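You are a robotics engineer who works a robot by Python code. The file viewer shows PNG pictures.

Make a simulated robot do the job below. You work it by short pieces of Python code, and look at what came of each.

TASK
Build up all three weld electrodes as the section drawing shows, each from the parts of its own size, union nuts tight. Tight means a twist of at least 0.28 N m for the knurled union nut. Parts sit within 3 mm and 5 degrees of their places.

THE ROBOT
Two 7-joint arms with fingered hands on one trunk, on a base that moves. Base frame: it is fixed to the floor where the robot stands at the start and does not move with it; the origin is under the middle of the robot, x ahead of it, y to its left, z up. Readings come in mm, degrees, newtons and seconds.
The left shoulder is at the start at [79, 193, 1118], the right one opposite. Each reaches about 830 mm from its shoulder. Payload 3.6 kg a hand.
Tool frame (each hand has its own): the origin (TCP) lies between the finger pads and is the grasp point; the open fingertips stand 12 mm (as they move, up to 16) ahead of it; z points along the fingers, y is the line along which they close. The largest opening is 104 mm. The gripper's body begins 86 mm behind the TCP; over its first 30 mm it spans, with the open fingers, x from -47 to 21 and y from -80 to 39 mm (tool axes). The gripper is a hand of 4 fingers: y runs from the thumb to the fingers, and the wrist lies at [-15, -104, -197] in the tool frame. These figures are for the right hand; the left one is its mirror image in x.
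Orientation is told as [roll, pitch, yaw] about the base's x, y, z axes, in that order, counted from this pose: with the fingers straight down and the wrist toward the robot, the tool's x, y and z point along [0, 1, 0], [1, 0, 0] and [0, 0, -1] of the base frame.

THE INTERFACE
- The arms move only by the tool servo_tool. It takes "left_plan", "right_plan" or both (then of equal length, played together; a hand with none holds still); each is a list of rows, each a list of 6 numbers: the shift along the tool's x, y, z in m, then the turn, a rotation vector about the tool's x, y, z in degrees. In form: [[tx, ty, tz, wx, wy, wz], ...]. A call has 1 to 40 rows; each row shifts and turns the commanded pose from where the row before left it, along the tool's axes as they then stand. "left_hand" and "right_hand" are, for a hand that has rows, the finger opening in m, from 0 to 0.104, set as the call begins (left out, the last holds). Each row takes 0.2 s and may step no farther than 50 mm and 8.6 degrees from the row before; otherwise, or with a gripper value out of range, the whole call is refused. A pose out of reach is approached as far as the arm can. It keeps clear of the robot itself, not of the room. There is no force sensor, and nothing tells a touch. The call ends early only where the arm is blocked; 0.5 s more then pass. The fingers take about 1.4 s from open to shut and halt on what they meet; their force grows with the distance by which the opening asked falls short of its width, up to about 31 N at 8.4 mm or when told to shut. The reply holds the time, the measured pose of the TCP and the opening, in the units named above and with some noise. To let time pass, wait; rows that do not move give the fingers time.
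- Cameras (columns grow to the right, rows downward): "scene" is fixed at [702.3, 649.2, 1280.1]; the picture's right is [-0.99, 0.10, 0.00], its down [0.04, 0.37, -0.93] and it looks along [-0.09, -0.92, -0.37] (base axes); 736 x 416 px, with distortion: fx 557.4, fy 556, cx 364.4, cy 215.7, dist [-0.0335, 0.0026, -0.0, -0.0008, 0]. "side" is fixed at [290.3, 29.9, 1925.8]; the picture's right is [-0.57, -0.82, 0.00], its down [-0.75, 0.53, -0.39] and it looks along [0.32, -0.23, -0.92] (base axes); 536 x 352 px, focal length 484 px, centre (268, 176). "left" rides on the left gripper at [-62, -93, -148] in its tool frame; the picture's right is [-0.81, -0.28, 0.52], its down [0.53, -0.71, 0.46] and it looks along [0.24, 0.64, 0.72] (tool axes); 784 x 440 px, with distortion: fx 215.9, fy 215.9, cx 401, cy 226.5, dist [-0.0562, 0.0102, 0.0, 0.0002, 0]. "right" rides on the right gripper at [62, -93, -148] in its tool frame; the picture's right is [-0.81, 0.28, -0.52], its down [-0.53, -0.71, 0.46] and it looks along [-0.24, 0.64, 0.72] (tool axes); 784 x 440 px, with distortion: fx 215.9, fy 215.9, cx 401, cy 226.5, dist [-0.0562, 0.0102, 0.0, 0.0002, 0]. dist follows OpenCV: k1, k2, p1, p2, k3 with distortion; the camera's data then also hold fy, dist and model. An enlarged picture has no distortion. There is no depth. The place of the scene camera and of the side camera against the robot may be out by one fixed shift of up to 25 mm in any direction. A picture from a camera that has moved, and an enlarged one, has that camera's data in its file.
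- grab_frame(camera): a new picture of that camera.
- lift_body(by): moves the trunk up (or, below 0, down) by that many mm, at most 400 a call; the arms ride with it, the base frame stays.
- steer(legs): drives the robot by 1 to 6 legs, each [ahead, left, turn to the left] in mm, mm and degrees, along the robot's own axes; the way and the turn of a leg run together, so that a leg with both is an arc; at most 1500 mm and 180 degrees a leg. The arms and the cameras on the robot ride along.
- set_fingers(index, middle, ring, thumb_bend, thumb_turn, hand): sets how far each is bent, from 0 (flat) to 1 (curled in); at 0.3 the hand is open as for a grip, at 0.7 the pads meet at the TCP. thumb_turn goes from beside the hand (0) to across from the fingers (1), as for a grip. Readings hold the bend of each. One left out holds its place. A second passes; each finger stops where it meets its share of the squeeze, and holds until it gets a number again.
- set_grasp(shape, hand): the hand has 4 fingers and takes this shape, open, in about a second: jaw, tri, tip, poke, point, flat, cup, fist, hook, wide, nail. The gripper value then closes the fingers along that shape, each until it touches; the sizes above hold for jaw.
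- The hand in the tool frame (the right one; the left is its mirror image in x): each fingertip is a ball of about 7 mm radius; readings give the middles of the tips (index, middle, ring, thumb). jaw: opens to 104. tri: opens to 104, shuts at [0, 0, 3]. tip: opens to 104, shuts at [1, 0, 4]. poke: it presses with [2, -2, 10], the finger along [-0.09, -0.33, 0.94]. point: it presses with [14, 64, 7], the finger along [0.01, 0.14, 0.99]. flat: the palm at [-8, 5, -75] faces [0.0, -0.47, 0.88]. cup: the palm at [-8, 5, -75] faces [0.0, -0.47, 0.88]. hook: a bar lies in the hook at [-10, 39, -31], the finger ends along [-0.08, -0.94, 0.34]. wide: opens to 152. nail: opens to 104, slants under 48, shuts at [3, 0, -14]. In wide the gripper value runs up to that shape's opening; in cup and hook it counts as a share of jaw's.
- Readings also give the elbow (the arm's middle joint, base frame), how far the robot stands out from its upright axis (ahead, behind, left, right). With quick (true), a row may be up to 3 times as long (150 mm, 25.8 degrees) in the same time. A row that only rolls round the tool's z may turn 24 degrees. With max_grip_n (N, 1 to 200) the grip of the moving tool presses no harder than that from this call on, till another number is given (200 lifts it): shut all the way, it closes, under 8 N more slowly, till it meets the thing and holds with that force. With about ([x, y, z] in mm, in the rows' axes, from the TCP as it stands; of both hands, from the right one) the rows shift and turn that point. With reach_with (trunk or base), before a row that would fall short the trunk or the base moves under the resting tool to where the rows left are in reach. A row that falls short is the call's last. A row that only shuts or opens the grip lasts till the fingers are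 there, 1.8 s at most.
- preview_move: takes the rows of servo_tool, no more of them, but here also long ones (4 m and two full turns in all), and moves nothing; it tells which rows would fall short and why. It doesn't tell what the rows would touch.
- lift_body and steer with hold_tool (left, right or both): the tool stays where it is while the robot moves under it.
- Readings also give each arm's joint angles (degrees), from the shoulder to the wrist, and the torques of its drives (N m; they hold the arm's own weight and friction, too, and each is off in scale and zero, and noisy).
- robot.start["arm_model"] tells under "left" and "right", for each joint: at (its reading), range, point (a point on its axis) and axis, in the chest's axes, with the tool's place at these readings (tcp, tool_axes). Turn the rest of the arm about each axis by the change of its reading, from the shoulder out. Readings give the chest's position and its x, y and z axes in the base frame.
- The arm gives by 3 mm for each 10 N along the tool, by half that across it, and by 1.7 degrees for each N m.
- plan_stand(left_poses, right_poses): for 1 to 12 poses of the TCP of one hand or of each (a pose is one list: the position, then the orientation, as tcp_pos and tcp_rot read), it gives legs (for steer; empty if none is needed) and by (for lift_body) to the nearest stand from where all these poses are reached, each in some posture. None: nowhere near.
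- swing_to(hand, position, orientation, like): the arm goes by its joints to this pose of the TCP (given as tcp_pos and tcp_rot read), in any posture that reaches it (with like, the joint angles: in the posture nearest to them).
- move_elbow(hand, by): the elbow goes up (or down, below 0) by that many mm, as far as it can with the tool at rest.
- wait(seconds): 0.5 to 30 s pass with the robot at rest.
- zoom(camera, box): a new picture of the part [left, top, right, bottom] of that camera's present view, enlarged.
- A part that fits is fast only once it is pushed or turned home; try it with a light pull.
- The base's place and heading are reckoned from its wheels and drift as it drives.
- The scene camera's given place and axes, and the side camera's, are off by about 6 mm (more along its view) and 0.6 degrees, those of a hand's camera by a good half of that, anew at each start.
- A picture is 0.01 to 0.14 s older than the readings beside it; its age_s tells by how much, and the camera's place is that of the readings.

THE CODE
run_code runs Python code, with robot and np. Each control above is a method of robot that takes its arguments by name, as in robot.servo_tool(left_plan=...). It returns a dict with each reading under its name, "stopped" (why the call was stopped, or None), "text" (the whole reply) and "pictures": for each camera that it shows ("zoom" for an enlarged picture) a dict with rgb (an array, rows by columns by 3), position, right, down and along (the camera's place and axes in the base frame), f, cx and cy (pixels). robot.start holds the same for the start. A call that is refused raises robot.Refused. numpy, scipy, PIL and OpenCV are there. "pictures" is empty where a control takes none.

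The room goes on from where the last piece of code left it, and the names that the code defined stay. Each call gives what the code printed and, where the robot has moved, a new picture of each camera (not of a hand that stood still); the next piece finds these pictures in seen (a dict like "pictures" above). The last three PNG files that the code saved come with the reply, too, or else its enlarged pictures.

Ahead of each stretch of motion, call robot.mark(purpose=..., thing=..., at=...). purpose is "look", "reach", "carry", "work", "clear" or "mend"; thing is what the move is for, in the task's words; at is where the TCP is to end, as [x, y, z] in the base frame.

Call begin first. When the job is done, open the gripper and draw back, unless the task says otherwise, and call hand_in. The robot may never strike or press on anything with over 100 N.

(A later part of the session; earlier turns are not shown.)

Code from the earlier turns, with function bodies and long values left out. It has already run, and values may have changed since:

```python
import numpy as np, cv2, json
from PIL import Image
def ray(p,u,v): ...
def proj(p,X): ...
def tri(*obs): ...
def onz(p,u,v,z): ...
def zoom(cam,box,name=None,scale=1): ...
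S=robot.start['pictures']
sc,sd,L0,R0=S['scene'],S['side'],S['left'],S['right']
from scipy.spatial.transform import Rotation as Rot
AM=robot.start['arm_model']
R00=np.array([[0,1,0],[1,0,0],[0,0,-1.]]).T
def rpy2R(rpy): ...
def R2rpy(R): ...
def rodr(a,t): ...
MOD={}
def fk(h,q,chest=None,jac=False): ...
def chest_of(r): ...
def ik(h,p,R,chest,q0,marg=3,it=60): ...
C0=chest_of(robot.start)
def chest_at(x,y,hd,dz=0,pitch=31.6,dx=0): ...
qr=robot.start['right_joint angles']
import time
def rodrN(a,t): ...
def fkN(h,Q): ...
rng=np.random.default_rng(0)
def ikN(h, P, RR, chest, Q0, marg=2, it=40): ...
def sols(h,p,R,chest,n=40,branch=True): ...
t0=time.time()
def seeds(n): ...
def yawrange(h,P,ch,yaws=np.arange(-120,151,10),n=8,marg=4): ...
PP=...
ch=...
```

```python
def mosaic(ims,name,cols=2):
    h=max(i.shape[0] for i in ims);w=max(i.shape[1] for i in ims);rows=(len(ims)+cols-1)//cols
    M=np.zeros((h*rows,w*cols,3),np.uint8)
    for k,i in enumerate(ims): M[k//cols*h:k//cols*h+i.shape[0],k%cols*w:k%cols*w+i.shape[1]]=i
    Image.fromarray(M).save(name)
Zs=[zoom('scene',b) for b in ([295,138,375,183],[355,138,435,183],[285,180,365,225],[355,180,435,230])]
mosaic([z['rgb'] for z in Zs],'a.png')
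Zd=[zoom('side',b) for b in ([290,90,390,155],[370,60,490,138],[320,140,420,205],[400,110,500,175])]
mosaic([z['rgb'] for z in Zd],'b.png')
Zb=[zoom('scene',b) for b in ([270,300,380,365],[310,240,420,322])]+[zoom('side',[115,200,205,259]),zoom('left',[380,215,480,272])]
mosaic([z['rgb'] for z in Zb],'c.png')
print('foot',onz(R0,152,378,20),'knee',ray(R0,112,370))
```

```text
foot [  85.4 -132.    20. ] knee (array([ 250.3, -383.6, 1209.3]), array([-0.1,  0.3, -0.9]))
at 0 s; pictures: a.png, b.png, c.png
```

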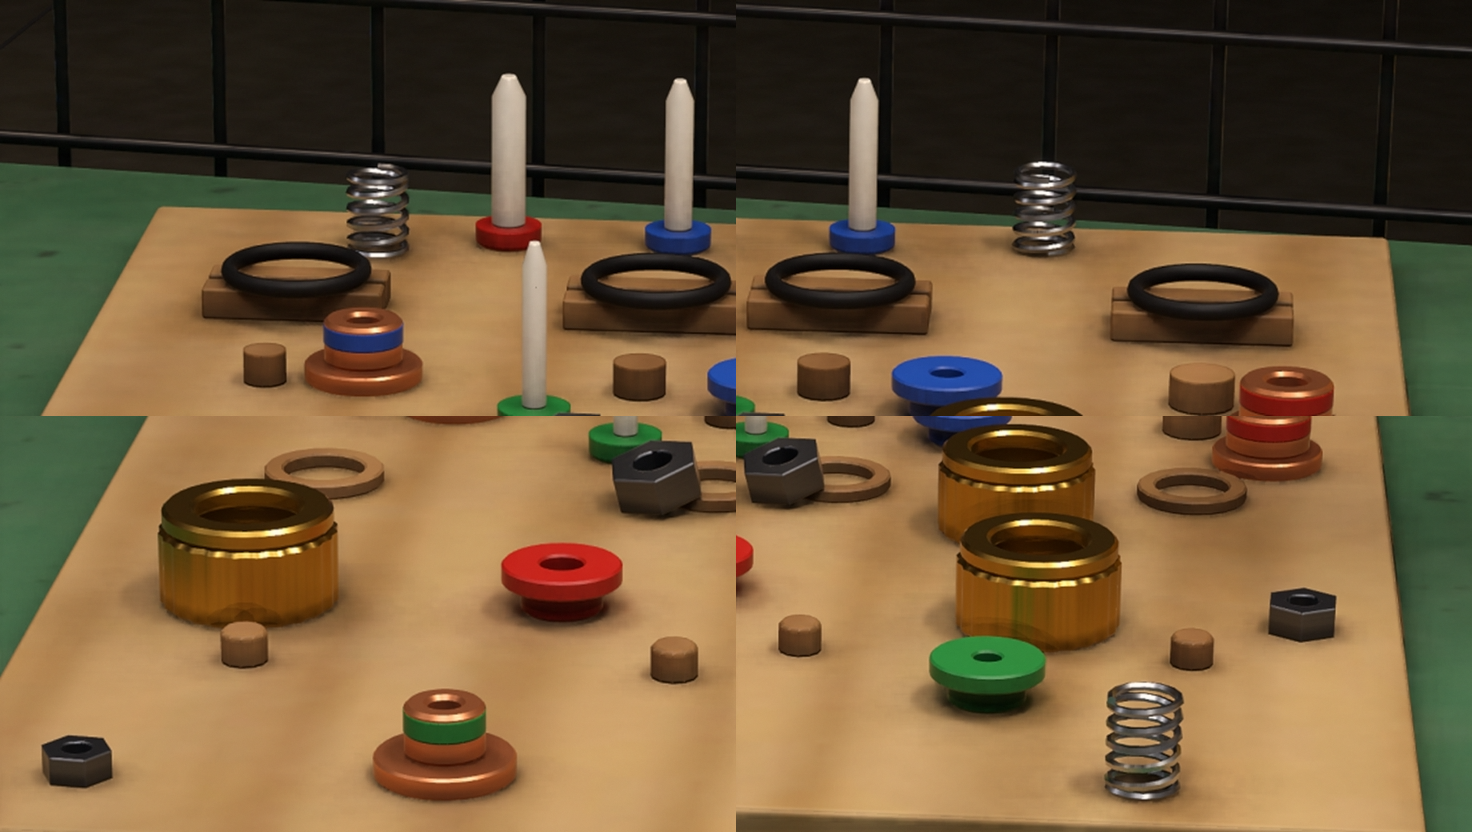

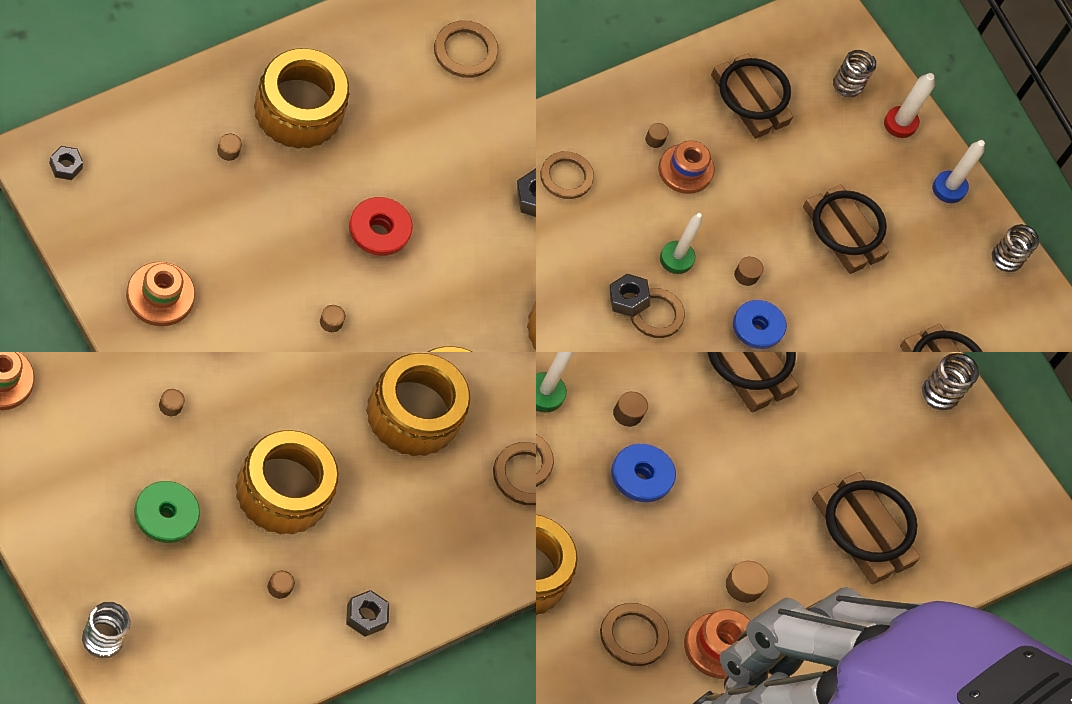

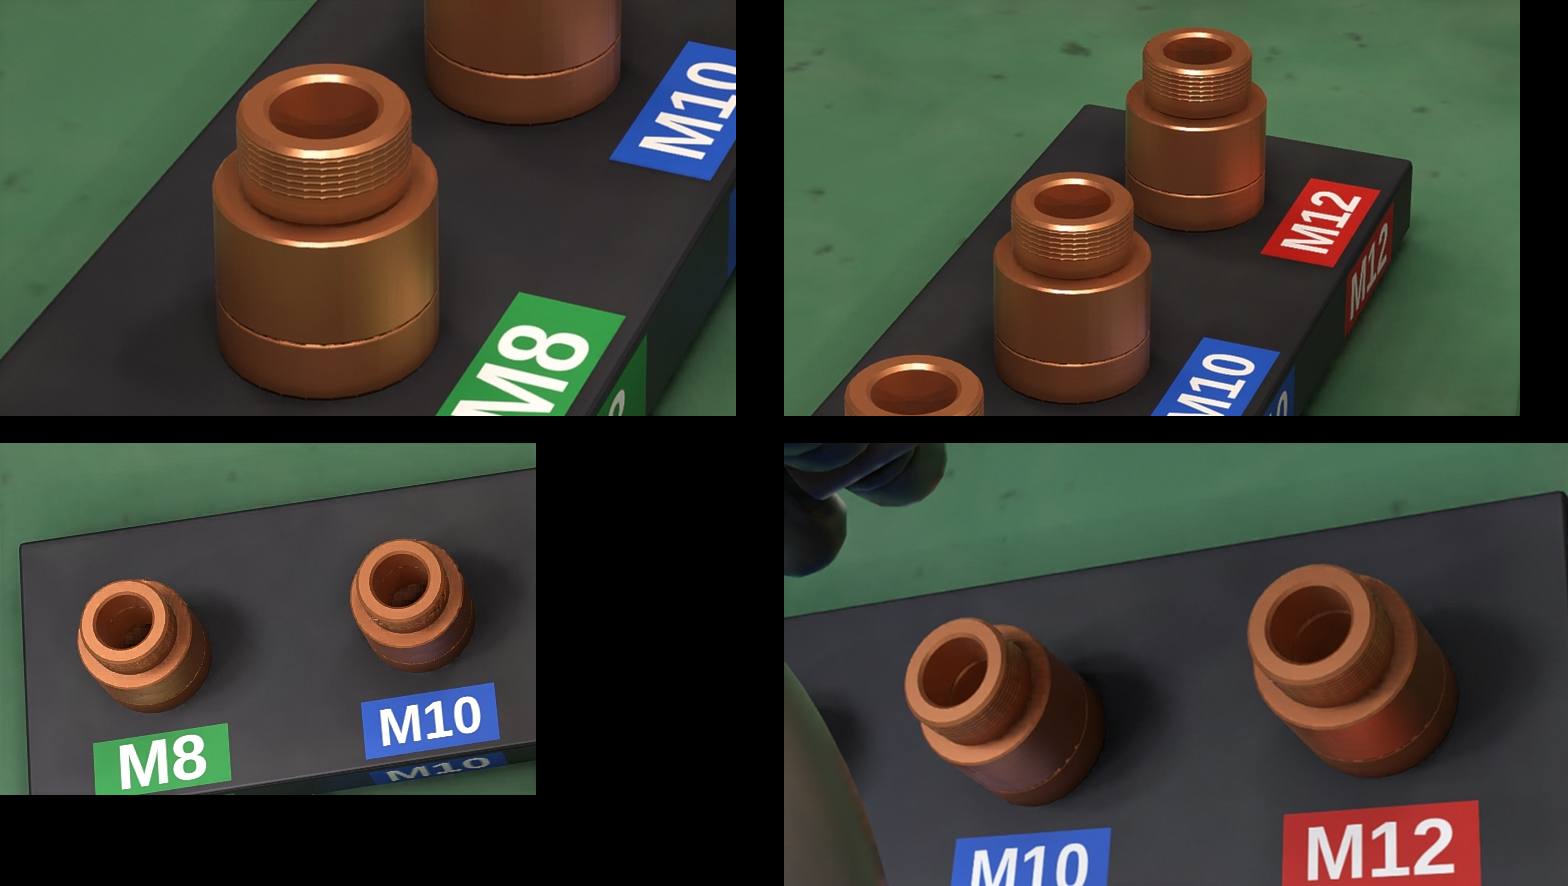

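```python
import pickle
def zpix(z,u,v,h): return onz(z,u,v,h)
A_,B_,C_,D_=Zd
ZT=858
parts0={
'hex8':onz(A_,66,161,ZT+7),'capG':onz(A_,164,279,ZT+18),'nutA':onz(A_,306,85,ZT+27),'bushR':onz(A_,381,224,ZT+13),
'or3':onz(B_,755-536,88,ZT+12),'spr3':onz(B_,859-536,63,ZT+27),'pinR':onz(B_,902-536,120,ZT+6),'pinB':onz(B_,951-536,185,ZT+6),'spr2':onz(B_,1020-536,238,ZT+27),
'or2':onz(B_,850-536,222,ZT+12),'capB':onz(B_,693-536,154,ZT+18),'pinG':onz(B_,678-536,255,ZT+6),'hex12':onz(B_,629-536,291,ZT+11),'bushB':onz(B_,760-536,322,ZT+13),
'bushG':onz(C_,167,510-352,ZT+13),'nutB':onz(C_,292,470-352,ZT+27),'nutC':onz(C_,424,392-352,ZT+27),'hex10':onz(C_,368,611-352,ZT+9),'spr1':onz(C_,110,617-352,ZT+27),
'or1':onz(D_,871-536,520-352,ZT+12),'capR':onz(D_,731-536,628-352,ZT+18),
'M8':np.array([699.3,86.6,926.8]),'M10':np.array([655.6,-2.2,925.9]),'M12':np.array([612,-90,926.])}
for k,v in parts0.items(): print(k,v)
def zoomat(cam,P,ref=None,mag=6,name=None,scale=1):
    p=ref if ref is not None else robot.grab_frame(camera=cam)['pictures'][cam]
    H,W=p['rgb'].shape[:2];u,v=proj(p,P);w=W/mag;h=H/mag
    l=int(np.clip(u-w/2,0,W-w-1));t=int(np.clip(v-h/2,0,H-h-1))
    return zoom(cam,[l,t,l+round(w),t+round(h)],name,scale)
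Z0={}
for cam in ('side','scene','left','right'):
    p=S[cam];H,W=p['rgb'].shape[:2]
    for k,P in parts0.items():
        u,v=proj(p,P)
        if 5<u<W-5 and 5<v<H-5: Z0[cam,k]=zoomat(cam,P,p)
print(len(Z0))
pickle.dump((Z0,S,parts0),open('Z0.pkl','wb'))
def crop(z,P,r=90,out=240):
    u,v=proj(z,P);M=np.array([[out/(2*r),0,out/2-u*out/(2*r)],[0,out/(2*r),out/2-v*out/(2*r)]])
    return cv2.warpAffine(z['rgb'],M,(out,out),flags=cv2.INTER_CUBIC)
for cam,n in (('side','a.png'),('left','b.png'),('right','c.png')):
    mosaic([crop(Z0[cam,k],P,110 if cam!='side' else 80) if (cam,k) in Z0 else np.zeros((240,240,3),np.uint8) for k,P in parts0.items()],n,6)
```

```text
hex8 [ 737.6 -389.4  865. ]
capG [ 658.1 -384.8  876. ]
nutA [ 697.4 -497.1  885. ]
bushR [ 625.  -485.9  871. ]
or3 [ 657.6 -707.1  870. ]
spr3 [ 630.8 -757.2  885. ]
pinR [ 594.1 -766.2  864. ]
pinB [ 545.8 -758.5  864. ]
spr2 [ 493.8 -750.1  885. ]
or2 [ 559.5 -690.2  870. ]
capB [ 642.4 -643.8  876. ]
pinG [ 600.9 -600.1  864. ]
hex12 [ 597.7 -559.5  869. ]
bushB [ 540.7 -604.8  871. ]
bushG [ 559.7 -401.7  871. ]
nutB [ 539.5 -453.4  885. ]
nutC [ 535.1 -526.7  885. ]
hex10 [ 472.1 -445.1  867. ]
spr1 [ 530.9 -344.   885. ]
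or1 [ 462.  -672.9  870. ]
capR [ 457.6 -579.7  876. ]
M8 [699.3  86.6 926.8]
M10 [655.6  -2.2 925.9]
M12 [612. -90. 926.]
86
at 0 s; pictures: a.png, b.png, c.png
```

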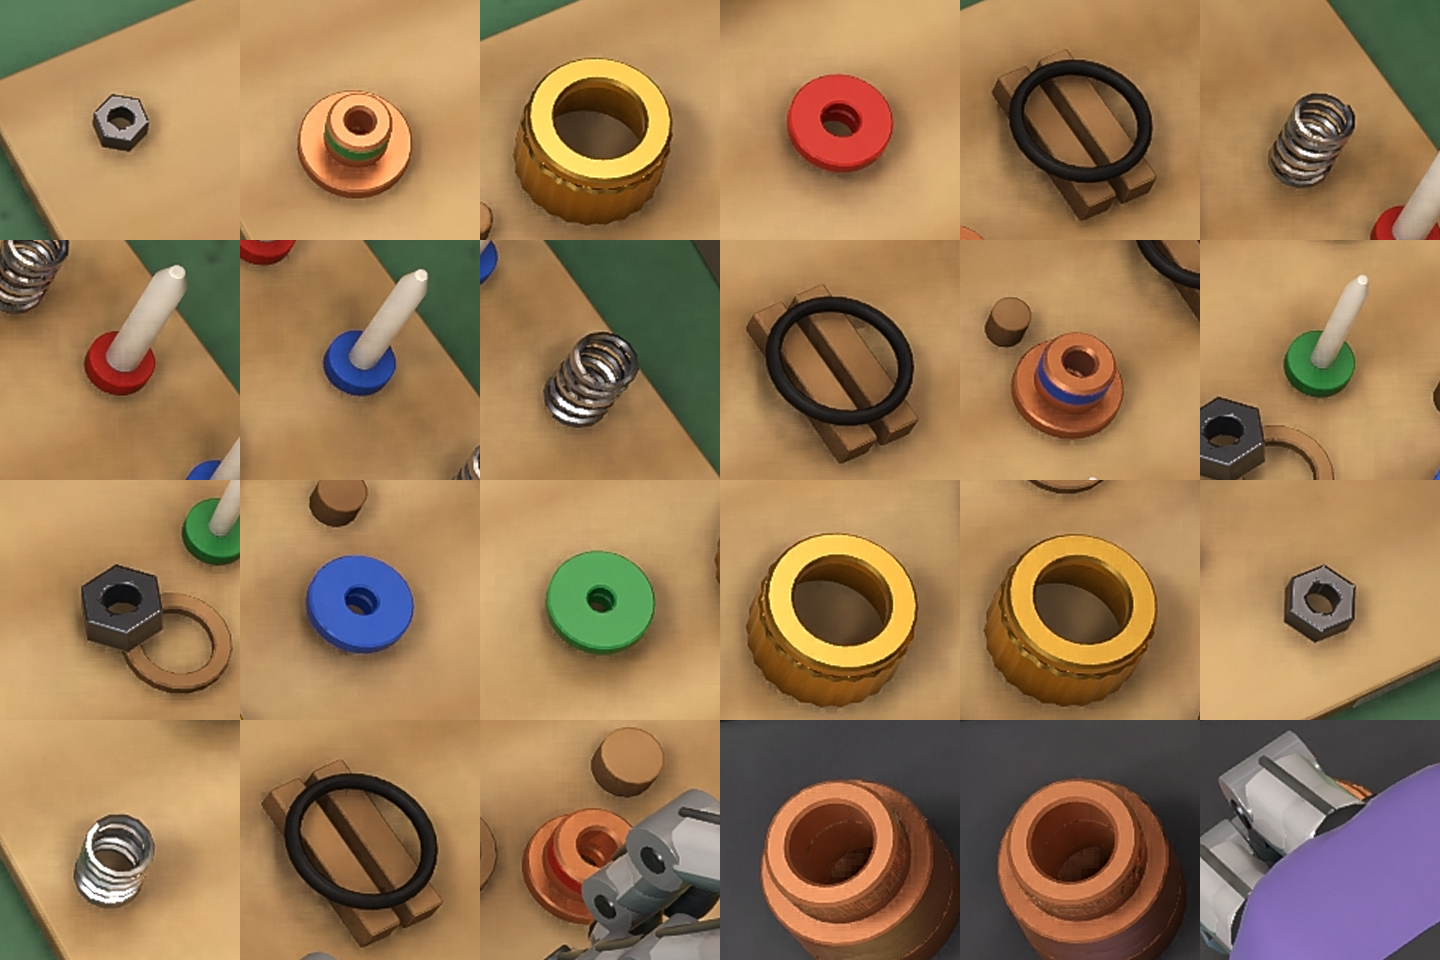

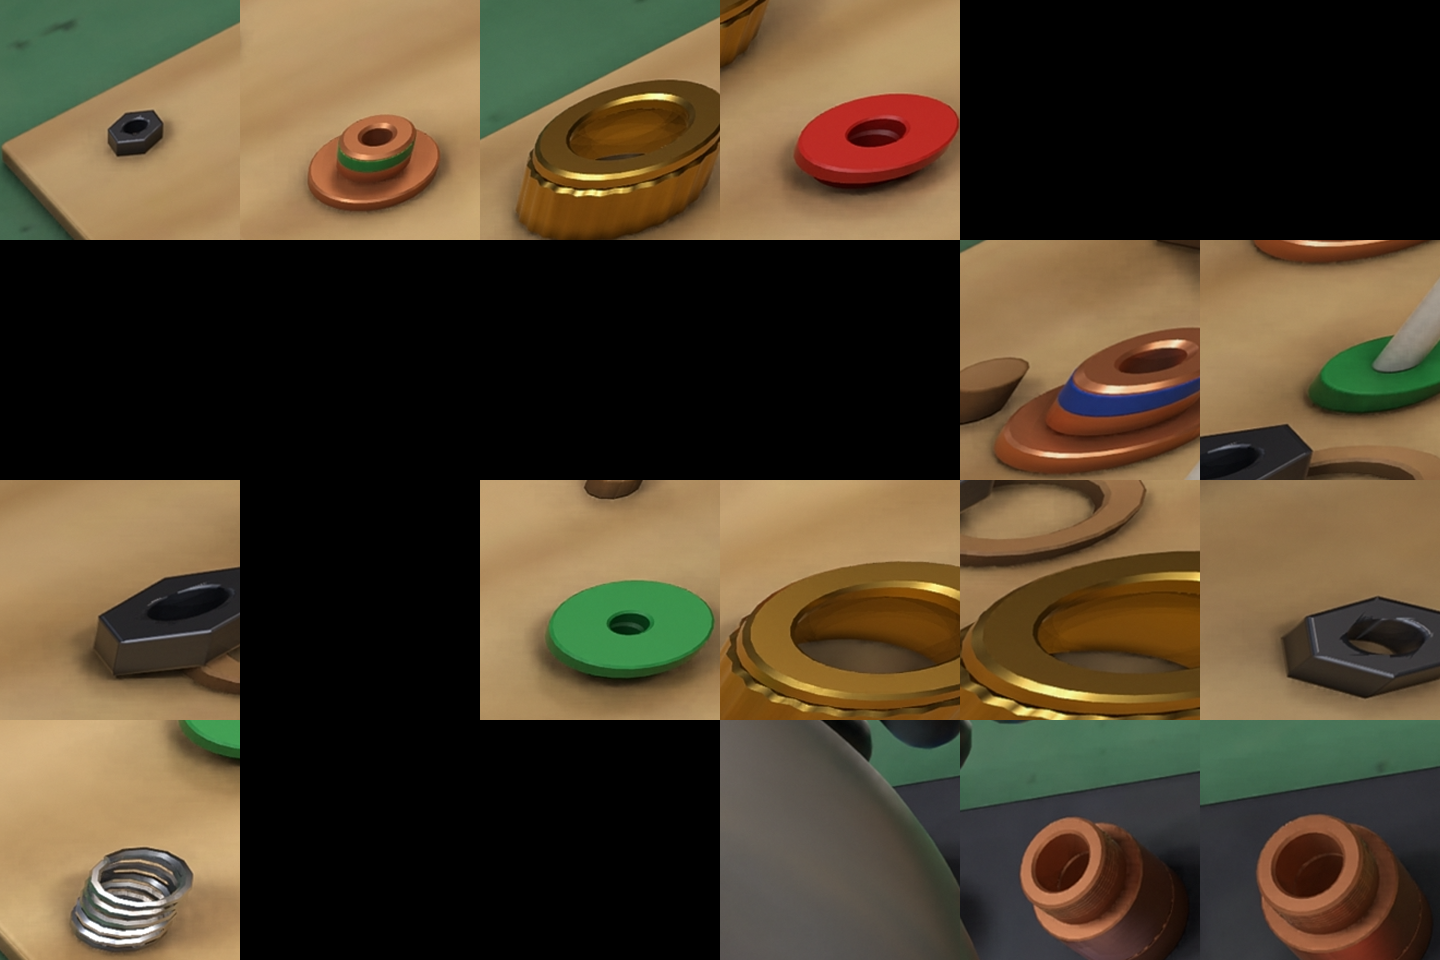

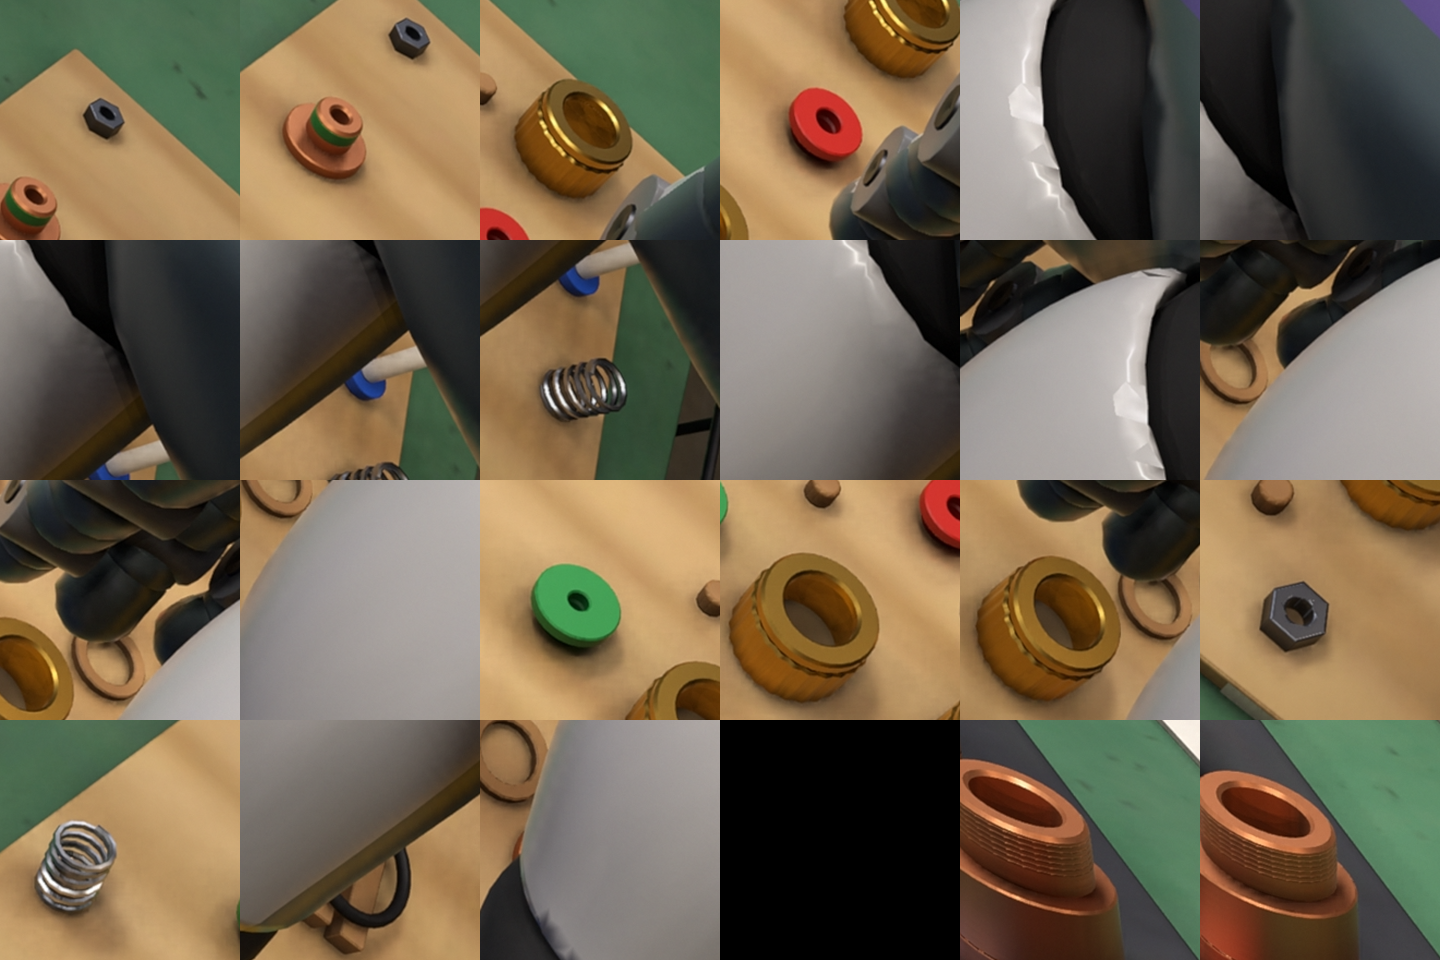

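```python
def st(r,h='right'):
    print('t',r['time'],'stopped',r['stopped'],'|',h,r[h+'_tcp_pos'],r[h+'_tcp_rot'],'gap',r[h+'_finger_gap'],'q',r[h+'_joint angles'])
robot.mark(purpose='look',thing='section drawing',at=[341,-446,1172])
r=robot.lift_body(by=110);print(r['text'])
```

```text
time: 1.9
left_tcp_pos: [481.4, -61.8, 1232.1]
left_tcp_rot: [0.2, 0.3, 0.0]
left_finger_gap: 103.8
left_shape: jaw
left_bend: [0.3, 0.3, 0.3, 0.3, 0.97]
left_fingertips: [[-5.6, 58.3, 3.7], [10.7, 59.3, 4.2], [28.2, 59.9, 0.2], [0.3, -58.2, 2.1]]
left_joint angles: [118.5, 6.4, -60.2, 95.0, 59.2, -115.1, 73.5]
left_joint torques: [16.22, -0.32, 5.4, -0.34, -0.45, 0.17, 0.02]
left_elbow: [362.5, 203.7, 1280.9]
right_tcp_pos: [342.6, -445.9, 1171.3]
right_tcp_rot: [0.1, 0.1, 0.0]
right_finger_gap: 103.5
right_shape: jaw
right_bend: [0.3, 0.3, 0.3, 0.3, 0.97]
right_fingertips: [[6.2, 57.9, 2.8], [-11.5, 58.9, 4.1], [-28.2, 58.7, 0.7], [-0.1, -59.3, 1.6]]
right_joint angles: [23.0, 66.9, 50.2, 119.5, 79.2, -109.4, 11.7]
right_joint torques: [5.25, 13.54, 4.82, 0.97, -0.02, 0.64, -0.02]
right_elbow: [74.6, -489.2, 1131.9]
trunk travel left (down, up): [-460.0, 76.0]
robot x, y, heading: [1.5, 2.3, 0.3]
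stands out: [558.0, 260.0, 266.0, 558.0]
chest position: [35.8, 0.4, 1241.2]
chest axes: [[0.9283, 0.0001, -0.3717], [0.0, 1.0, 0.0001], [0.3717, 0.0, 0.9283]]
at 2 s; pictures: scene, right, left, side
```

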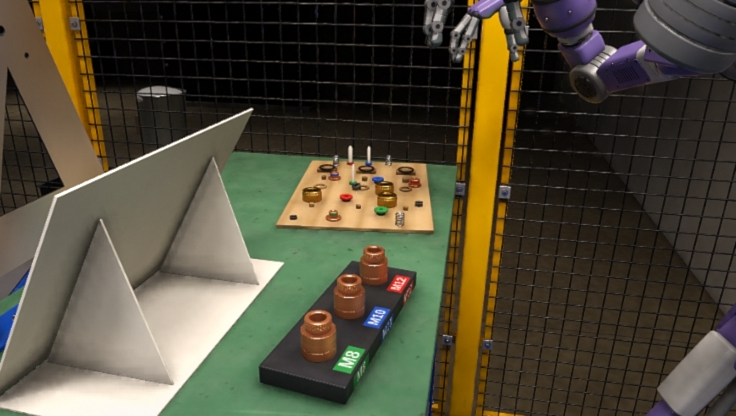

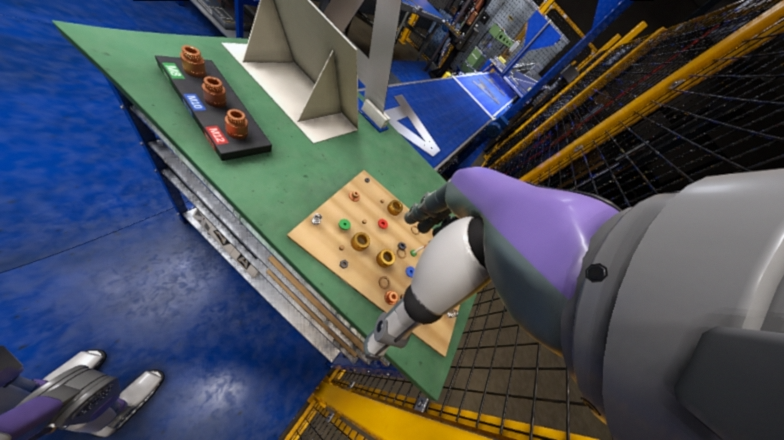

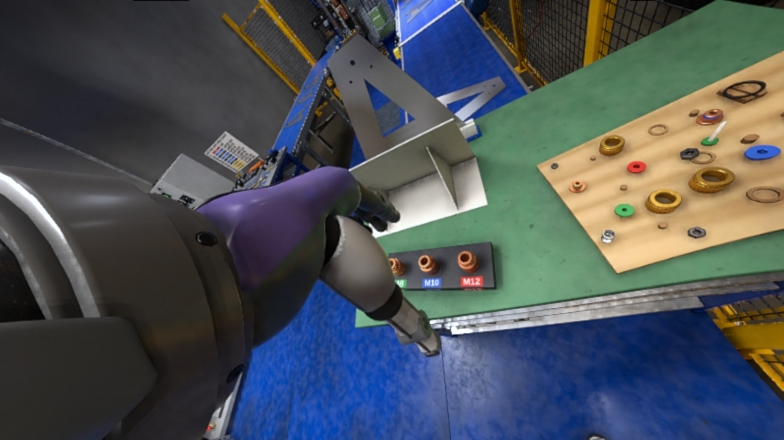

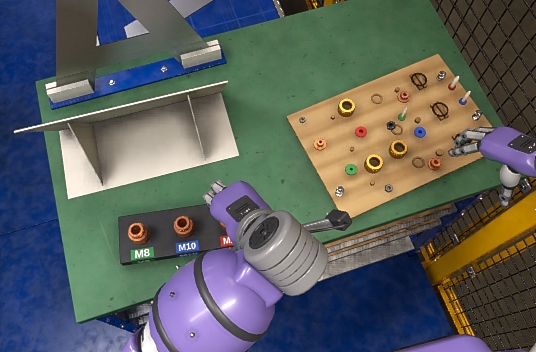

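```python
Z0['side','capR']=zoomat('side',parts0['capR'],seen['side'])
Z1={}
for cam in ('left','right'):
    p=seen[cam];H,W=p['rgb'].shape[:2]
    for k,P in parts0.items():
        u,v=proj(p,P)
        if 5<u<W-5 and 5<v<H-5: Z1[cam,k]=zoomat(cam,P,p)
L1,R1=seen['left'],seen['right']
print('board BR',tri((L1,487,205),(R1,314,143)),tri((L1,476,159),(R1,359,130),(L0,441.5+0,137.5)), tri((L1,476,159),(R1,359,130)))
print('A apex',tri((L1,352,34),(L0,330,-3)), 'A right foot',tri((L1,474,123),(R1,388,120)))
def chest_at(x,y,hd):
    Rz=Rot.from_euler('z',hd,degrees=True).as_matrix()
    return Rz@np.array([35.8,0,1241.2])+[x,y,0],Rz@Rot.from_euler('y',21.8,degrees=True).as_matrix()
PP=[(700,86,950),(655,0,950),(610,-88,950),(530,-344,870),(472,-445,865),(738,-389,865),(494,-750,870),(631,-757,870),(658,-707,870)]
def yr(P,ch):
    o=yawrange('right',P,ch);return None if o is None else tuple(int(a) for a in o)
for s_ in [(260,-75,0),(280,-90,0),(280,-120,5),(280,-140,10),(300,-90,0),(300,-120,5),(300,-75,-8)]:
    print(s_,[yr(P,chest_at(*s_)) for P in PP])
```

```text
board BR (array([ 743.7, -200.3,  854.4]), [0.8, 0.8]) (array([ 947.2, -246. ,  847.4]), [28.3, 16.9, 43.7]) (array([ 916.3, -264.9,  858.2]), [4.3, 4.3])
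A apex (array([1306.2, -163.8, 1254.6]), [2.6, 2.6]) A right foot (array([1009.7, -325.5,  905. ]), [2.3, 2.3])
(260, -75, 0) [(-40, 150, 20), (-120, 150, 25), (-120, 150, 20), (-120, 150, 14), (0, 150, 16), (-120, 150, 28), (-120, 40, 17), (-120, 10, 14), (-120, 30, 16)]
(280, -90, 0) [(-30, 150, 19), (-120, 150, 24), (-120, 150, 19), (-120, 150, 14), (10, 150, 15), (-120, 150, 28), (-120, 150, 19), (-120, 20, 15), (-120, 40, 17)]
(280, -120, 5) [(-30, 150, 19), (-120, 150, 24), (-120, 150, 20), (-120, 150, 10), (30, 150, 13), (-110, 150, 27), (-120, 150, 26), (-120, 40, 17), (-120, 60, 19)]
(280, -140, 10) [(-40, 150, 20), (-120, 150, 25), (-120, 150, 19), (-120, 150, 10), (40, 150, 12), (-100, 150, 26), (-120, 150, 27), (-120, 50, 18), (-120, 80, 21)]
(300, -90, 0) [(-30, 150, 19), (-120, 150, 23), (-120, 150, 17), (-120, 150, 12), (10, 150, 15), (-110, 150, 27), (-120, 150, 20), (-120, 30, 16), (-120, 50, 18)]
(300, -120, 5) [(-30, 150, 19), (-120, 150, 24), (-120, 150, 17), (-120, 150, 9), (30, 150, 13), (-100, 150, 26), (-120, 120, 25), (-120, 50, 18), (-120, 70, 20)]
(300, -75, -8) [(-20, 140, 17), (-60, 150, 22), (-120, 150, 19), (-120, 150, 15), (-120, 150, 16), (-120, 150, 28), (-120, 50, 18), (-120, 20, 15), (-120, 40, 17)]
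at 2 s; pictures: 154_zoom.png, 155_zoom.png, 156_zoom.png
```

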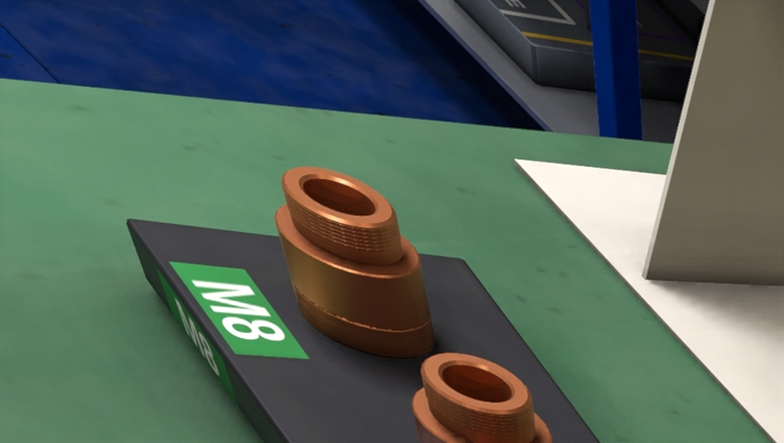

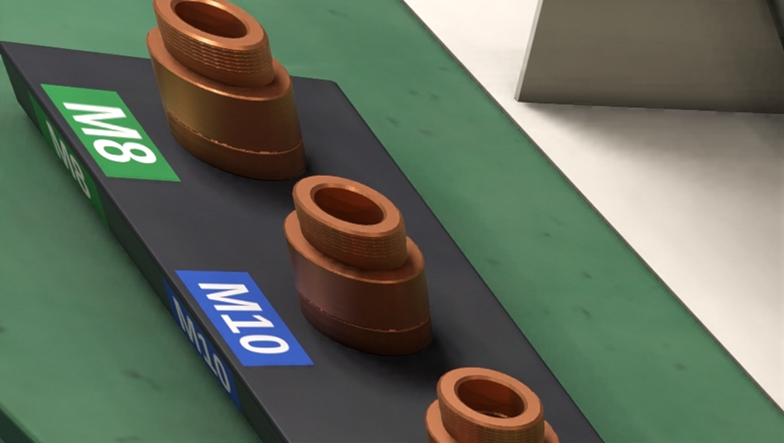

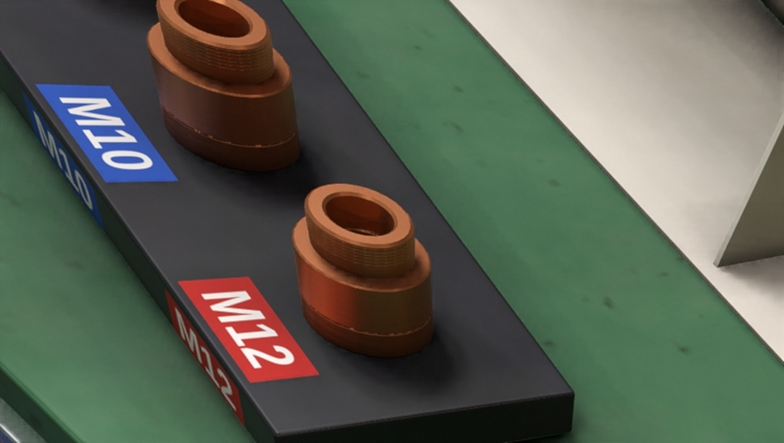

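```python
TR,TL,BR,BL=map(np.array,[(783,-217,1116.),(915,172,1120.),(918,-263,858.),(1050,126,858.)])
nb=np.cross(TL-TR,TR-BR);nb/=np.linalg.norm(nb);print(nb.round(3).tolist())
nA=np.array([0.948,-0.317,0]);pA=np.array([1010,-325,0.])
o,d=ray(L1,352,34);print('apex',o+d*((pA-o)@nA)/(d@nA))
CAM={'right':(np.array([62,-93,-148.]),np.array([[-0.81,0.28,-0.52],[-0.53,-0.71,0.46],[-0.24,0.64,0.72]])),
     'left':(np.array([-62,-93,-148.]),np.array([[-0.81,-0.28,0.52],[0.53,-0.71,0.46],[0.24,0.64,0.72]]))}
def camof(h,p,R):
    c,A=CAM[h];A=A@R.T
    return dict(position=p+R@c,right=A[0],down=A[1],along=A[2],f=215.9,fy=215.9,cx=401,cy=226.5,dist=np.array([-0.0562,0.0102,0,0.0002,0]))
ch=chest_at(270,-90,0)
def bdist(X):
    u=(TL-TR)/np.linalg.norm(TL-TR);v=np.cross(nb,u);v*=np.sign(v@(BR-TR));D=X-TR
    a=np.clip(D@u,0,411);b=np.clip(D@v,0,295)
    return np.linalg.norm(D-a[...,None]*u-b[...,None]*v,axis=-1)
HP=np.array([[6,59,3],[-28,60,0],[0,-60,2],[0,40,-60],[0,0,-100],[62,-93,-148],[-15,-104,-197.]])
m=MOD['right'];N=400000
Q=np.c_[rng.uniform(60,150,N),rng.uniform(-15,50,N),rng.uniform(-110,60,N),rng.uniform(12,70,N),rng.uniform(-20,160,N),rng.uniform(-110,10,N),rng.uniform(-165,165,N)]
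p,R,pts,_=fkN('right',Q);cp,cR=ch;p=p@cR.T+cp;R=cR@R;pts=pts@cR.T+cp
c,A=CAM['right'];C=p+R@c;AX=np.einsum('nij,kj->nki',R,A)
corn=np.array([TR,TL,BR,BL]);V=corn[None]-C[:,None];cc=np.einsum('nkj,nmj->nmk',AX,V)
x=cc[...,0]/cc[...,2];y=cc[...,1]/cc[...,2]
vis=((cc[...,2]>0)&(x>-1.8)&(y>-1.0)&(y<0.95)&((x<-0.2)|((y<-0.33)&(x<1.5)))).all(1)
W=p[:,None]+np.einsum('nij,kj->nki',R,HP)
clr=(bdist(W).min(1)>80)&(((pA-W)@nA).min(1)>70)&(W[...,2].min(1)>980)&(bdist(pts).min(1)>110)
dist=np.linalg.norm(V,axis=2);res=((-V@nb)/dist**2).min(1)
sco=np.where(vis&clr,res,-1);o=np.argsort(-sco)[:12]
for i in o: print(round(sco[i]*1e3,2),Q[i].round(),p[i].round(),R2rpy(R[i]).round(),'cam',C[i].round(),'elb',pts[i,3].round())
```

```text
[0.827, -0.286, 0.484]
apex [1068.1 -151.2 1286.9]
0.69 [ 134.    1. -102.   18.  144. -103.  117.] [ 870.  -56. 1278.] [ -23.   69. -109.] cam [ 955. -162. 1404.] elb [ 616. -261. 1346.]
0.63 [ 126.   15.  -67.   42.  111. -102.  151.] [ 879. -102. 1278.] [ -35.   63. -140.] cam [ 939. -229. 1400.] elb [ 621. -339. 1319.]
0.6 [132.  14. -96.  52. 140. -71. 111.] [ 865.    8. 1277.] [ 55.  73. -25.] cam [ 920. -114. 1405.] elb [ 615. -329. 1340.]
0.59 [133.   7. -75.  31. 119. -99. 113.] [ 859.  -45. 1321.] [ 18.  71. -61.] cam [ 928. -145. 1460.] elb [ 614. -291. 1352.]
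0.58 [ 136.   -2.  -90.   33.  112. -107.  165.] [ 862.  -57. 1248.] [  -8.   41. -131.] cam [ 911. -126. 1413.] elb [ 608. -244. 1362.]
0.57 [ 129.   -6.  -53.   27.   88. -109.  126.] [ 848.    1. 1293.] [  0.  60. -85.] cam [ 916.  -75. 1447.] elb [ 613. -228. 1344.]
0.55 [ 119.   21.  -51.   57.  105. -106.  135.] [ 835. -111. 1300.] [ -6.  74. -93.] cam [ 908. -224. 1427.] elb [ 620. -373. 1287.]
0.54 [ 131.   20.  -71.   46.  121. -109.  164.] [ 838. -134. 1313.] [ -43.   54. -152.] cam [ 907. -263. 1427.] elb [ 607. -364. 1342.]
0.54 [142.   2. -98.  39. 124. -98. 131.] [ 848.  -30. 1287.] [  4.  51. -87.] cam [ 903.  -88. 1455.] elb [ 598. -266. 1386.]
0.52 [140.  21. -97.  62. 131. -90. 155.] [ 831.  -90. 1268.] [ -19.   57. -124.] cam [ 890. -191. 1412.] elb [ 591. -369. 1375.]
0.52 [ 132.   -5.  -66.   33.  101. -110.  160.] [ 824.   14. 1285.] [ -19.   51. -125.] cam [ 893.  -74. 1433.] elb [ 609. -227. 1351.]
0.52 [ 142.   -5. -107.   30.  148.  -89.  115.] [ 834.   54. 1312.] [ 15.  68. -65.] cam [ 902.  -38. 1458.] elb [ 596. -229. 1381.]
at 2 s; pictures: none, as the robot has not moved
```

```python
N=600000
Q=np.c_[rng.uniform(-60,100,N),rng.uniform(5,90,N),rng.uniform(-80,60,N),rng.uniform(60,138,N),rng.uniform(-40,160,N),rng.uniform(-108,10,N),rng.uniform(-120,160,N)]
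p,R,pts,_=fkN('left',Q);cp,cR=ch;p=p@cR.T+cp;R=cR@R;pts=pts@cR.T+cp
c,A=CAM['left'];C=p+R@c;AX=np.einsum('nij,kj->nki',R,A)
tg=np.array([[695,88,900],[695,88,1010],[607,-88,900],[607,-88,1010.]])
V=tg[None]-C[:,None];cc=np.einsum('nkj,nmj->nmk',AX,V);x=cc[...,0]/cc[...,2];y=cc[...,1]/cc[...,2]
vis=((cc[...,2]>0)&(x<1.35)&(y>-0.85)&(y<0.8)&((x>0.2)|((y<-0.33)&(x>-1.3)))).all(1)
HPl=HP*[-1,1,1];W=p[:,None]+np.einsum('nij,kj->nki',R,HPl)
W=np.concatenate([W,pts[:,3:6]],1)
ntab=W[...,0]*.957-W[...,1]*.289
clr=(((W[...,2]>915)|(ntab<460))&(W[...,1]>150)&(W[...,0]<600)).all(1)
vm=np.array([650,0,940])-C;az=np.degrees(np.arctan2(vm[:,1],vm[:,0]));el=np.degrees(np.arcsin(-vm[:,2]/np.linalg.norm(vm,axis=1)));ds=np.linalg.norm(vm,axis=1)
q0=np.array(r['left_joint angles']);ang=np.degrees(Rot.from_matrix(R@rpy2R([0,0,0]).T).magnitude())
sco=np.where(vis&clr&(el>8)&(el<30),-abs(az+25)-abs(el-17)*.5-ds*0.1-ang*0.15,-1e9);o=np.argsort(-sco)[:14]
for i in o: print(round(sco[i],1),Q[i].round(),p[i].round(),R2rpy(R[i]).round(),'cam',C[i].round(),'elb',pts[i,3].round(),'az,el,d',round(az[i]),round(el[i]),round(ds[i]))
```

```text
-53.1 [-41.   8.  45. 137.  90. -44. -27.] [484. 214. 905.] [-29. -16.  12.] cam [ 351.  205. 1033.] elb [  62.  167. 1075.] az,el,d -34 14 374
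-59.0 [-35.  18.  39. 134. 145. -41. -98.] [ 558.  178. 1019.] [ -7. -60. -22.] cam [ 375.  205. 1016.] elb [  92.  217. 1057.] az,el,d -37 12 352
-59.6 [-42.  13.  40. 134. 149. -33. -66.] [ 533.  204. 1011.] [-60. -37.  30.] cam [ 353.  213. 1057.] elb [  64.  189. 1082.] az,el,d -36 18 384
-63.0 [-58.  33.  37. 125. 131. -30. -60.] [458. 226. 874.] [-33. -13.   2.] cam [ 330.  249. 1007.] elb [  80.  286. 1165.] az,el,d -38 9 411
-64.5 [-53.  12.  44. 124. 115. -68. -63.] [344. 178. 873.] [-35. -11. -15.] cam [ 236.  243. 1009.] elb [  39.  186. 1134.] az,el,d -30 8 485
-64.5 [-22.  18.  55. 133.  93. -71. -27.] [526. 230. 950.] [-23. -18.  -9.] cam [ 390.  254. 1074.] elb [ 138.  222. 1012.] az,el,d -44 20 388
-64.8 [-51.  21.  34. 127. 136. -26. -36.] [488. 209. 907.] [-60.  -4.  31.] cam [ 351.  239. 1029.] elb [  59.  232. 1128.] az,el,d -39 13 393
-64.8 [-53.  20.  52. 136. 159. -42. -81.] [ 506.  211. 1051.] [-40. -47.   6.] cam [ 326.  239. 1088.] elb [  54.  229. 1140.] az,el,d -36 20 429
-65.3 [-58.  20.  55. 137. 116. -62. -23.] [396. 175. 956.] [-47.   3.  -2.] cam [ 314.  244. 1107.] elb [  47.  230. 1164.] az,el,d -36 22 448
-65.7 [-55.  15.  46. 129. 111. -53. -13.] [395. 198. 897.] [-53.  13.  19.] cam [ 313.  255. 1053.] elb [  40.  202. 1148.] az,el,d -37 15 438
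-66.0 [-53.  24.  52. 133. 138. -36. -54.] [507. 239. 990.] [-39. -28.   9.] cam [ 348.  258. 1083.] elb [  64.  253. 1144.] az,el,d -40 20 422
-69.6 [ -41.   17.   49.  127.  158.  -49. -109.] [ 525.  253. 1027.] [  3. -62. -25.] cam [ 340.  262. 1014.] elb [  74.  216. 1083.] az,el,d -40 10 413
-70.9 [-54.   8.  43. 115. 141. -53. -53.] [384. 242. 894.] [-56.  -9.  28.] cam [ 243.  267. 1012.] elb [  33.  165. 1137.] az,el,d -33 8 492
-72.1 [-47.  21.  50. 131. 134. -41. -29.] [509. 225. 999.] [-60. -15.  22.] cam [ 358.  269. 1097.] elb [  67.  235. 1113.] az,el,d -43 22 427
at 2 s; pictures: none, as the robot has not moved
```

```python
print('post clip',tri((R0,452,412),(R1,421,404)),tri((R0,452,412),(R1,421,404),(sc,461,188)))
pL=np.array([505,215,965.]);RL=rpy2R([-28,-22,0])
cm=camof('left',pL,RL);print(cm['position'],[proj(cm,t).round() for t in tg])
n=30;Q0=np.array([-35,15,48,135,110,-55,-35.])+rng.normal(0,20,(n,7))
Q,ok,pts=ikN('left',np.tile(pL,(n,1)),np.tile(RL,(n,1,1)),ch,Q0)
for i in np.where(ok)[0][np.argsort(Q[ok][:,1])][::3]: print(Q[i].round(),pts[i,3].round(),pts[i,5].round())
```

```text
post clip (array([ 280.8, -766.5,  791. ]), [0.3, 0.3]) (array([ 283. , -781. ,  774.1]), [1.0, 2.4, 2.6])
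[ 358.9  229.7 1078.3] [array([451., 216.]), array([445., 155.]), array([574., 210.]), array([587., 139.])]
[-22.   5.  60. 139.  95. -71. -27.] [ 121.  157. 1002.] [ 346.  321. 1081.]
[-29.   9.  57. 139.  98. -63. -28.] [  99.  178. 1029.] [ 346.  321. 1081.]
[-32.  12.  56. 139. 100. -59. -29.] [  91.  189. 1044.] [ 346.  321. 1081.]
[-36.  14.  54. 139. 101. -55. -30.] [  83.  200. 1059.] [ 346.  321. 1081.]
[-38.  16.  54. 139. 103. -52. -30.] [  79.  209. 1071.] [ 346.  321. 1081.]
[-41.  18.  53. 139. 104. -48. -32.] [  74.  220. 1086.] [ 346.  321. 1081.]
[-43.  19.  52. 139. 106. -45. -33.] [  72.  228. 1097.] [ 346.  321. 1081.]
[-46.  22.  52. 139. 108. -42. -34.] [  70.  239. 1112.] [ 346.  321. 1081.]
[-48.  23.  51. 139. 110. -39. -36.] [  69.  246. 1122.] [ 346.  321. 1081.]
[-51.  25.  51. 139. 113. -36. -38.] [  69.  255. 1136.] [ 346.  321. 1081.]
at 2 s; pictures: none, as the robot has not moved
```

```python
pL=np.array([520,230,950.])
robot.mark(purpose='clear',thing='left hand out of the work area',at=[250,320,950])
r=robot.swing_to(hand='left',position=(pL-[268.5,-92,0]).tolist(),orientation=[-28,-22,0],like=[-30,18,52,135,100,-55,-30]);st(r,'left')
robot.mark(purpose='reach',thing='bench with the electrodes',at=[611,-538,1171])
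r=robot.steer(legs=[[268,-93,0]]);print(r['text'])
```

```text
t 6.9 stopped None | left [251.4, 322.8, 949.4] [-28.1, -22.3, -0.1] gap 103.8 q [-30.9, 16.6, 52.9, 133.6, 99.9, -55.9, -30.0]
time: 13.2
left_tcp_pos: [505.4, 235.0, 948.7]
left_tcp_rot: [-28.1, -22.2, 0.0]
left_finger_gap: 103.8
left_shape: jaw
left_bend: [0.3, 0.3, 0.3, 0.3, 0.97]
left_fingertips: [[-5.6, 58.3, 3.7], [10.7, 59.3, 4.2], [28.2, 59.9, 0.2], [0.3, -58.2, 2.1]]
left_joint angles: [-30.8, 16.6, 52.9, 133.6, 99.8, -55.9, -30.0]
left_joint torques: [-4.74, 4.73, 3.74, 4.76, 0.9, 0.5, 0.0]
left_elbow: [85.7, 216.6, 1041.1]
right_tcp_pos: [597.8, -534.4, 1171.5]
right_tcp_rot: [0.0, 0.0, 0.1]
right_finger_gap: 103.6
right_shape: jaw
right_bend: [0.3, 0.3, 0.3, 0.3, 0.97]
right_fingertips: [[6.2, 57.9, 2.8], [-11.5, 58.9, 4.1], [-28.2, 58.7, 0.7], [-0.1, -59.3, 1.6]]
right_joint angles: [23.3, 67.1, 50.5, 119.4, 79.5, -109.6, 11.8]
right_joint torques: [4.74, 13.15, 4.65, 0.79, -0.11, 0.72, -0.04]
right_elbow: [329.4, -577.4, 1128.6]
trunk travel left (down, up): [-460.0, 77.0]
robot x, y, heading: [255.8, -87.6, -0.0]
stands out: [418.0, 260.0, 493.0, 558.0]
chest position: [288.7, -89.1, 1239.6]
chest axes: [[0.9275, 0.0019, -0.3739], [-0.0021, 1.0, 0.0], [0.3739, 0.0008, 0.9275]]
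stopped in leg 1: the robot was blocked (the scanner: something stands in the base's way); the commanded pose is now the measured one
at 13 s; pictures: scene, right, left, side
```

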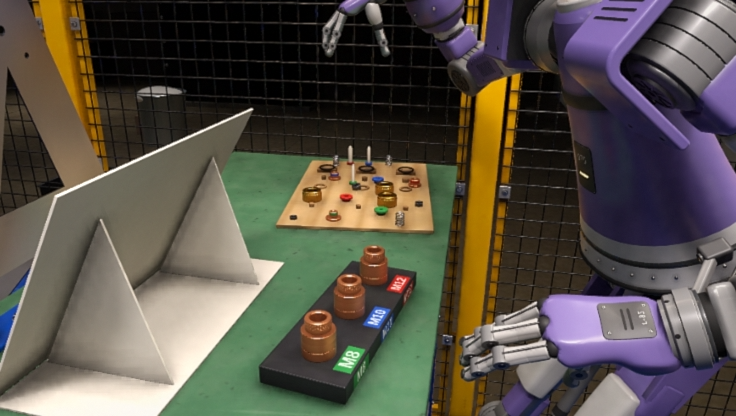

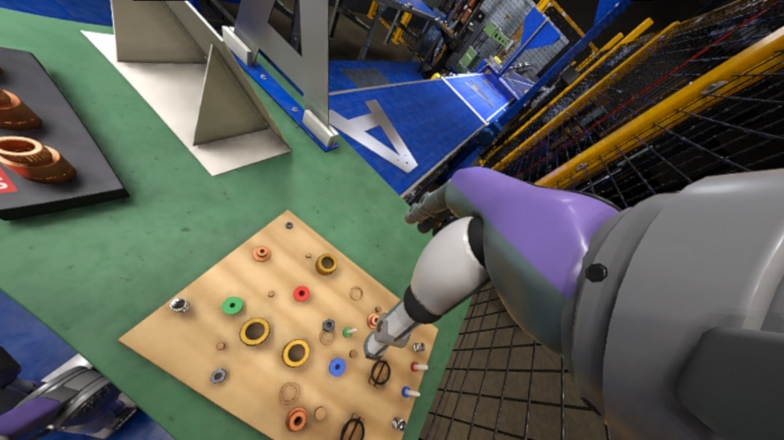

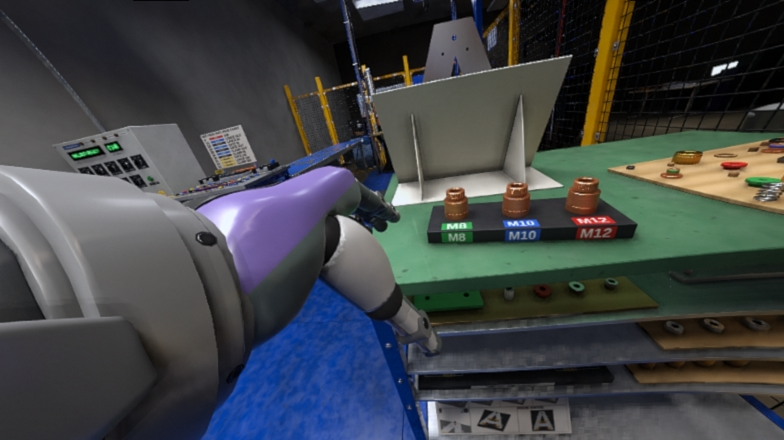

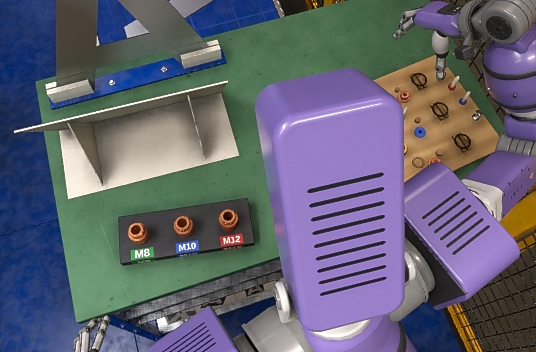

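```python
Z2={}
for cam in ('left','right'):
    p=seen[cam];H,W=p['rgb'].shape[:2]
    for k,P in parts0.items():
        u,v=proj(p,P)
        if 5<u<W-5 and 5<v<H-5 and (P-p['position'])@p['along']>0: Z2[cam,k]=zoomat(cam,P,p)
for k in ('M8','M10','M12'): Z0['side',k]=zoomat('side',parts0[k],seen['side'])
pickle.dump((Z0,Z1,Z2,S,parts0),open('Z0.pkl','wb'))
ch=chest_of(r);qnow=np.array(r['right_joint angles'])
def lookscore(Q):
    p,R,pts,_=fkN('right',Q);cp,cR=ch;p=p@cR.T+cp;R=cR@R;pts=pts@cR.T+cp
    c,A=CAM['right'];C=p+R@c;AX=np.einsum('nij,kj->nki',R,A)
    V=corn[None]-C[:,None];cc=np.einsum('nkj,nmj->nmk',AX,V);x=cc[...,0]/cc[...,2];y=cc[...,1]/cc[...,2]
    vis=((cc[...,2]>0)&(x>-1.8)&(y>-1.0)&(y<0.95)&((x<-0.2)|((y<-0.33)&(x<1.5)))).all(1)
    W=p[:,None]+np.einsum('nij,kj->nki',R,HP)
    clr=(bdist(W).min(1)>90)&(((pA-W)@nA).min(1)>70)&(W[...,2].min(1)>980)&(bdist(pts).min(1)>120)
    dist=np.linalg.norm(V,axis=2);res=((-V@nb)/dist**2).min(1)*1e3
    ang=np.degrees(Rot.from_matrix(R@rpy2R([0,0,0]).T).magnitude())
    return np.where(vis&clr,res,-1),ang,p,R,C,pts
lo=np.array([40,-15,-120,14,-20,-106,-160]);hi=np.array([155,70,60,90,155,10,160])
for lam in (0.0,0.002,0.004,0.007):
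    Q=rng.uniform(lo,hi,(200000,7))
    for it in range(7):
        s,ang,p,R,C,pts=lookscore(Q);s2=s-lam*ang;o=np.argsort(-s2)[:60]
        if it==6:break
        Q=np.clip(np.repeat(Q[o],300,0)+rng.normal(0,10*0.7**it,(18000,7)),lo,hi)
    i=o[0];print(lam,s[i].round(2),ang[i].round(),Q[i].round(),p[i].round(),R2rpy(R[i]).round(),'cam',C[i].round(),'elb',pts[i,3].round())
mosaic([crop(Z2['right',k],P,110) if ('right',k) in Z2 else np.zeros((240,240,3),np.uint8) for k,P in parts0.items()],'a.png',6)
```

```text
0.0 0.74 119.0 [123.   3. -62.  15. 105. -93. 115.] [ 924.  -76. 1243.] [  -4.   79. -101.] cam [ 972. -210. 1362.] elb [ 612. -271. 1307.]
0.002 0.73 116.0 [124.   2. -65.  14. 109. -92. 112.] [ 918.  -61. 1251.] [ 11.  80. -82.] cam [ 968. -194. 1370.] elb [ 611. -265. 1310.]
0.004 0.44 12.0 [130.  -3. -56.  16.  53. -92.  17.] [ 920. -169. 1243.] [-1. 12. -1.] cam [ 859. -104. 1405.] elb [ 597. -239. 1343.]
0.007 0.43 8.0 [135.  -5. -79.  14.  75. -87.  20.] [ 924. -156. 1265.] [-1.  8. -2.] cam [ 854.  -88. 1422.] elb [ 590. -228. 1357.]
at 13 s; pictures: a.png
```

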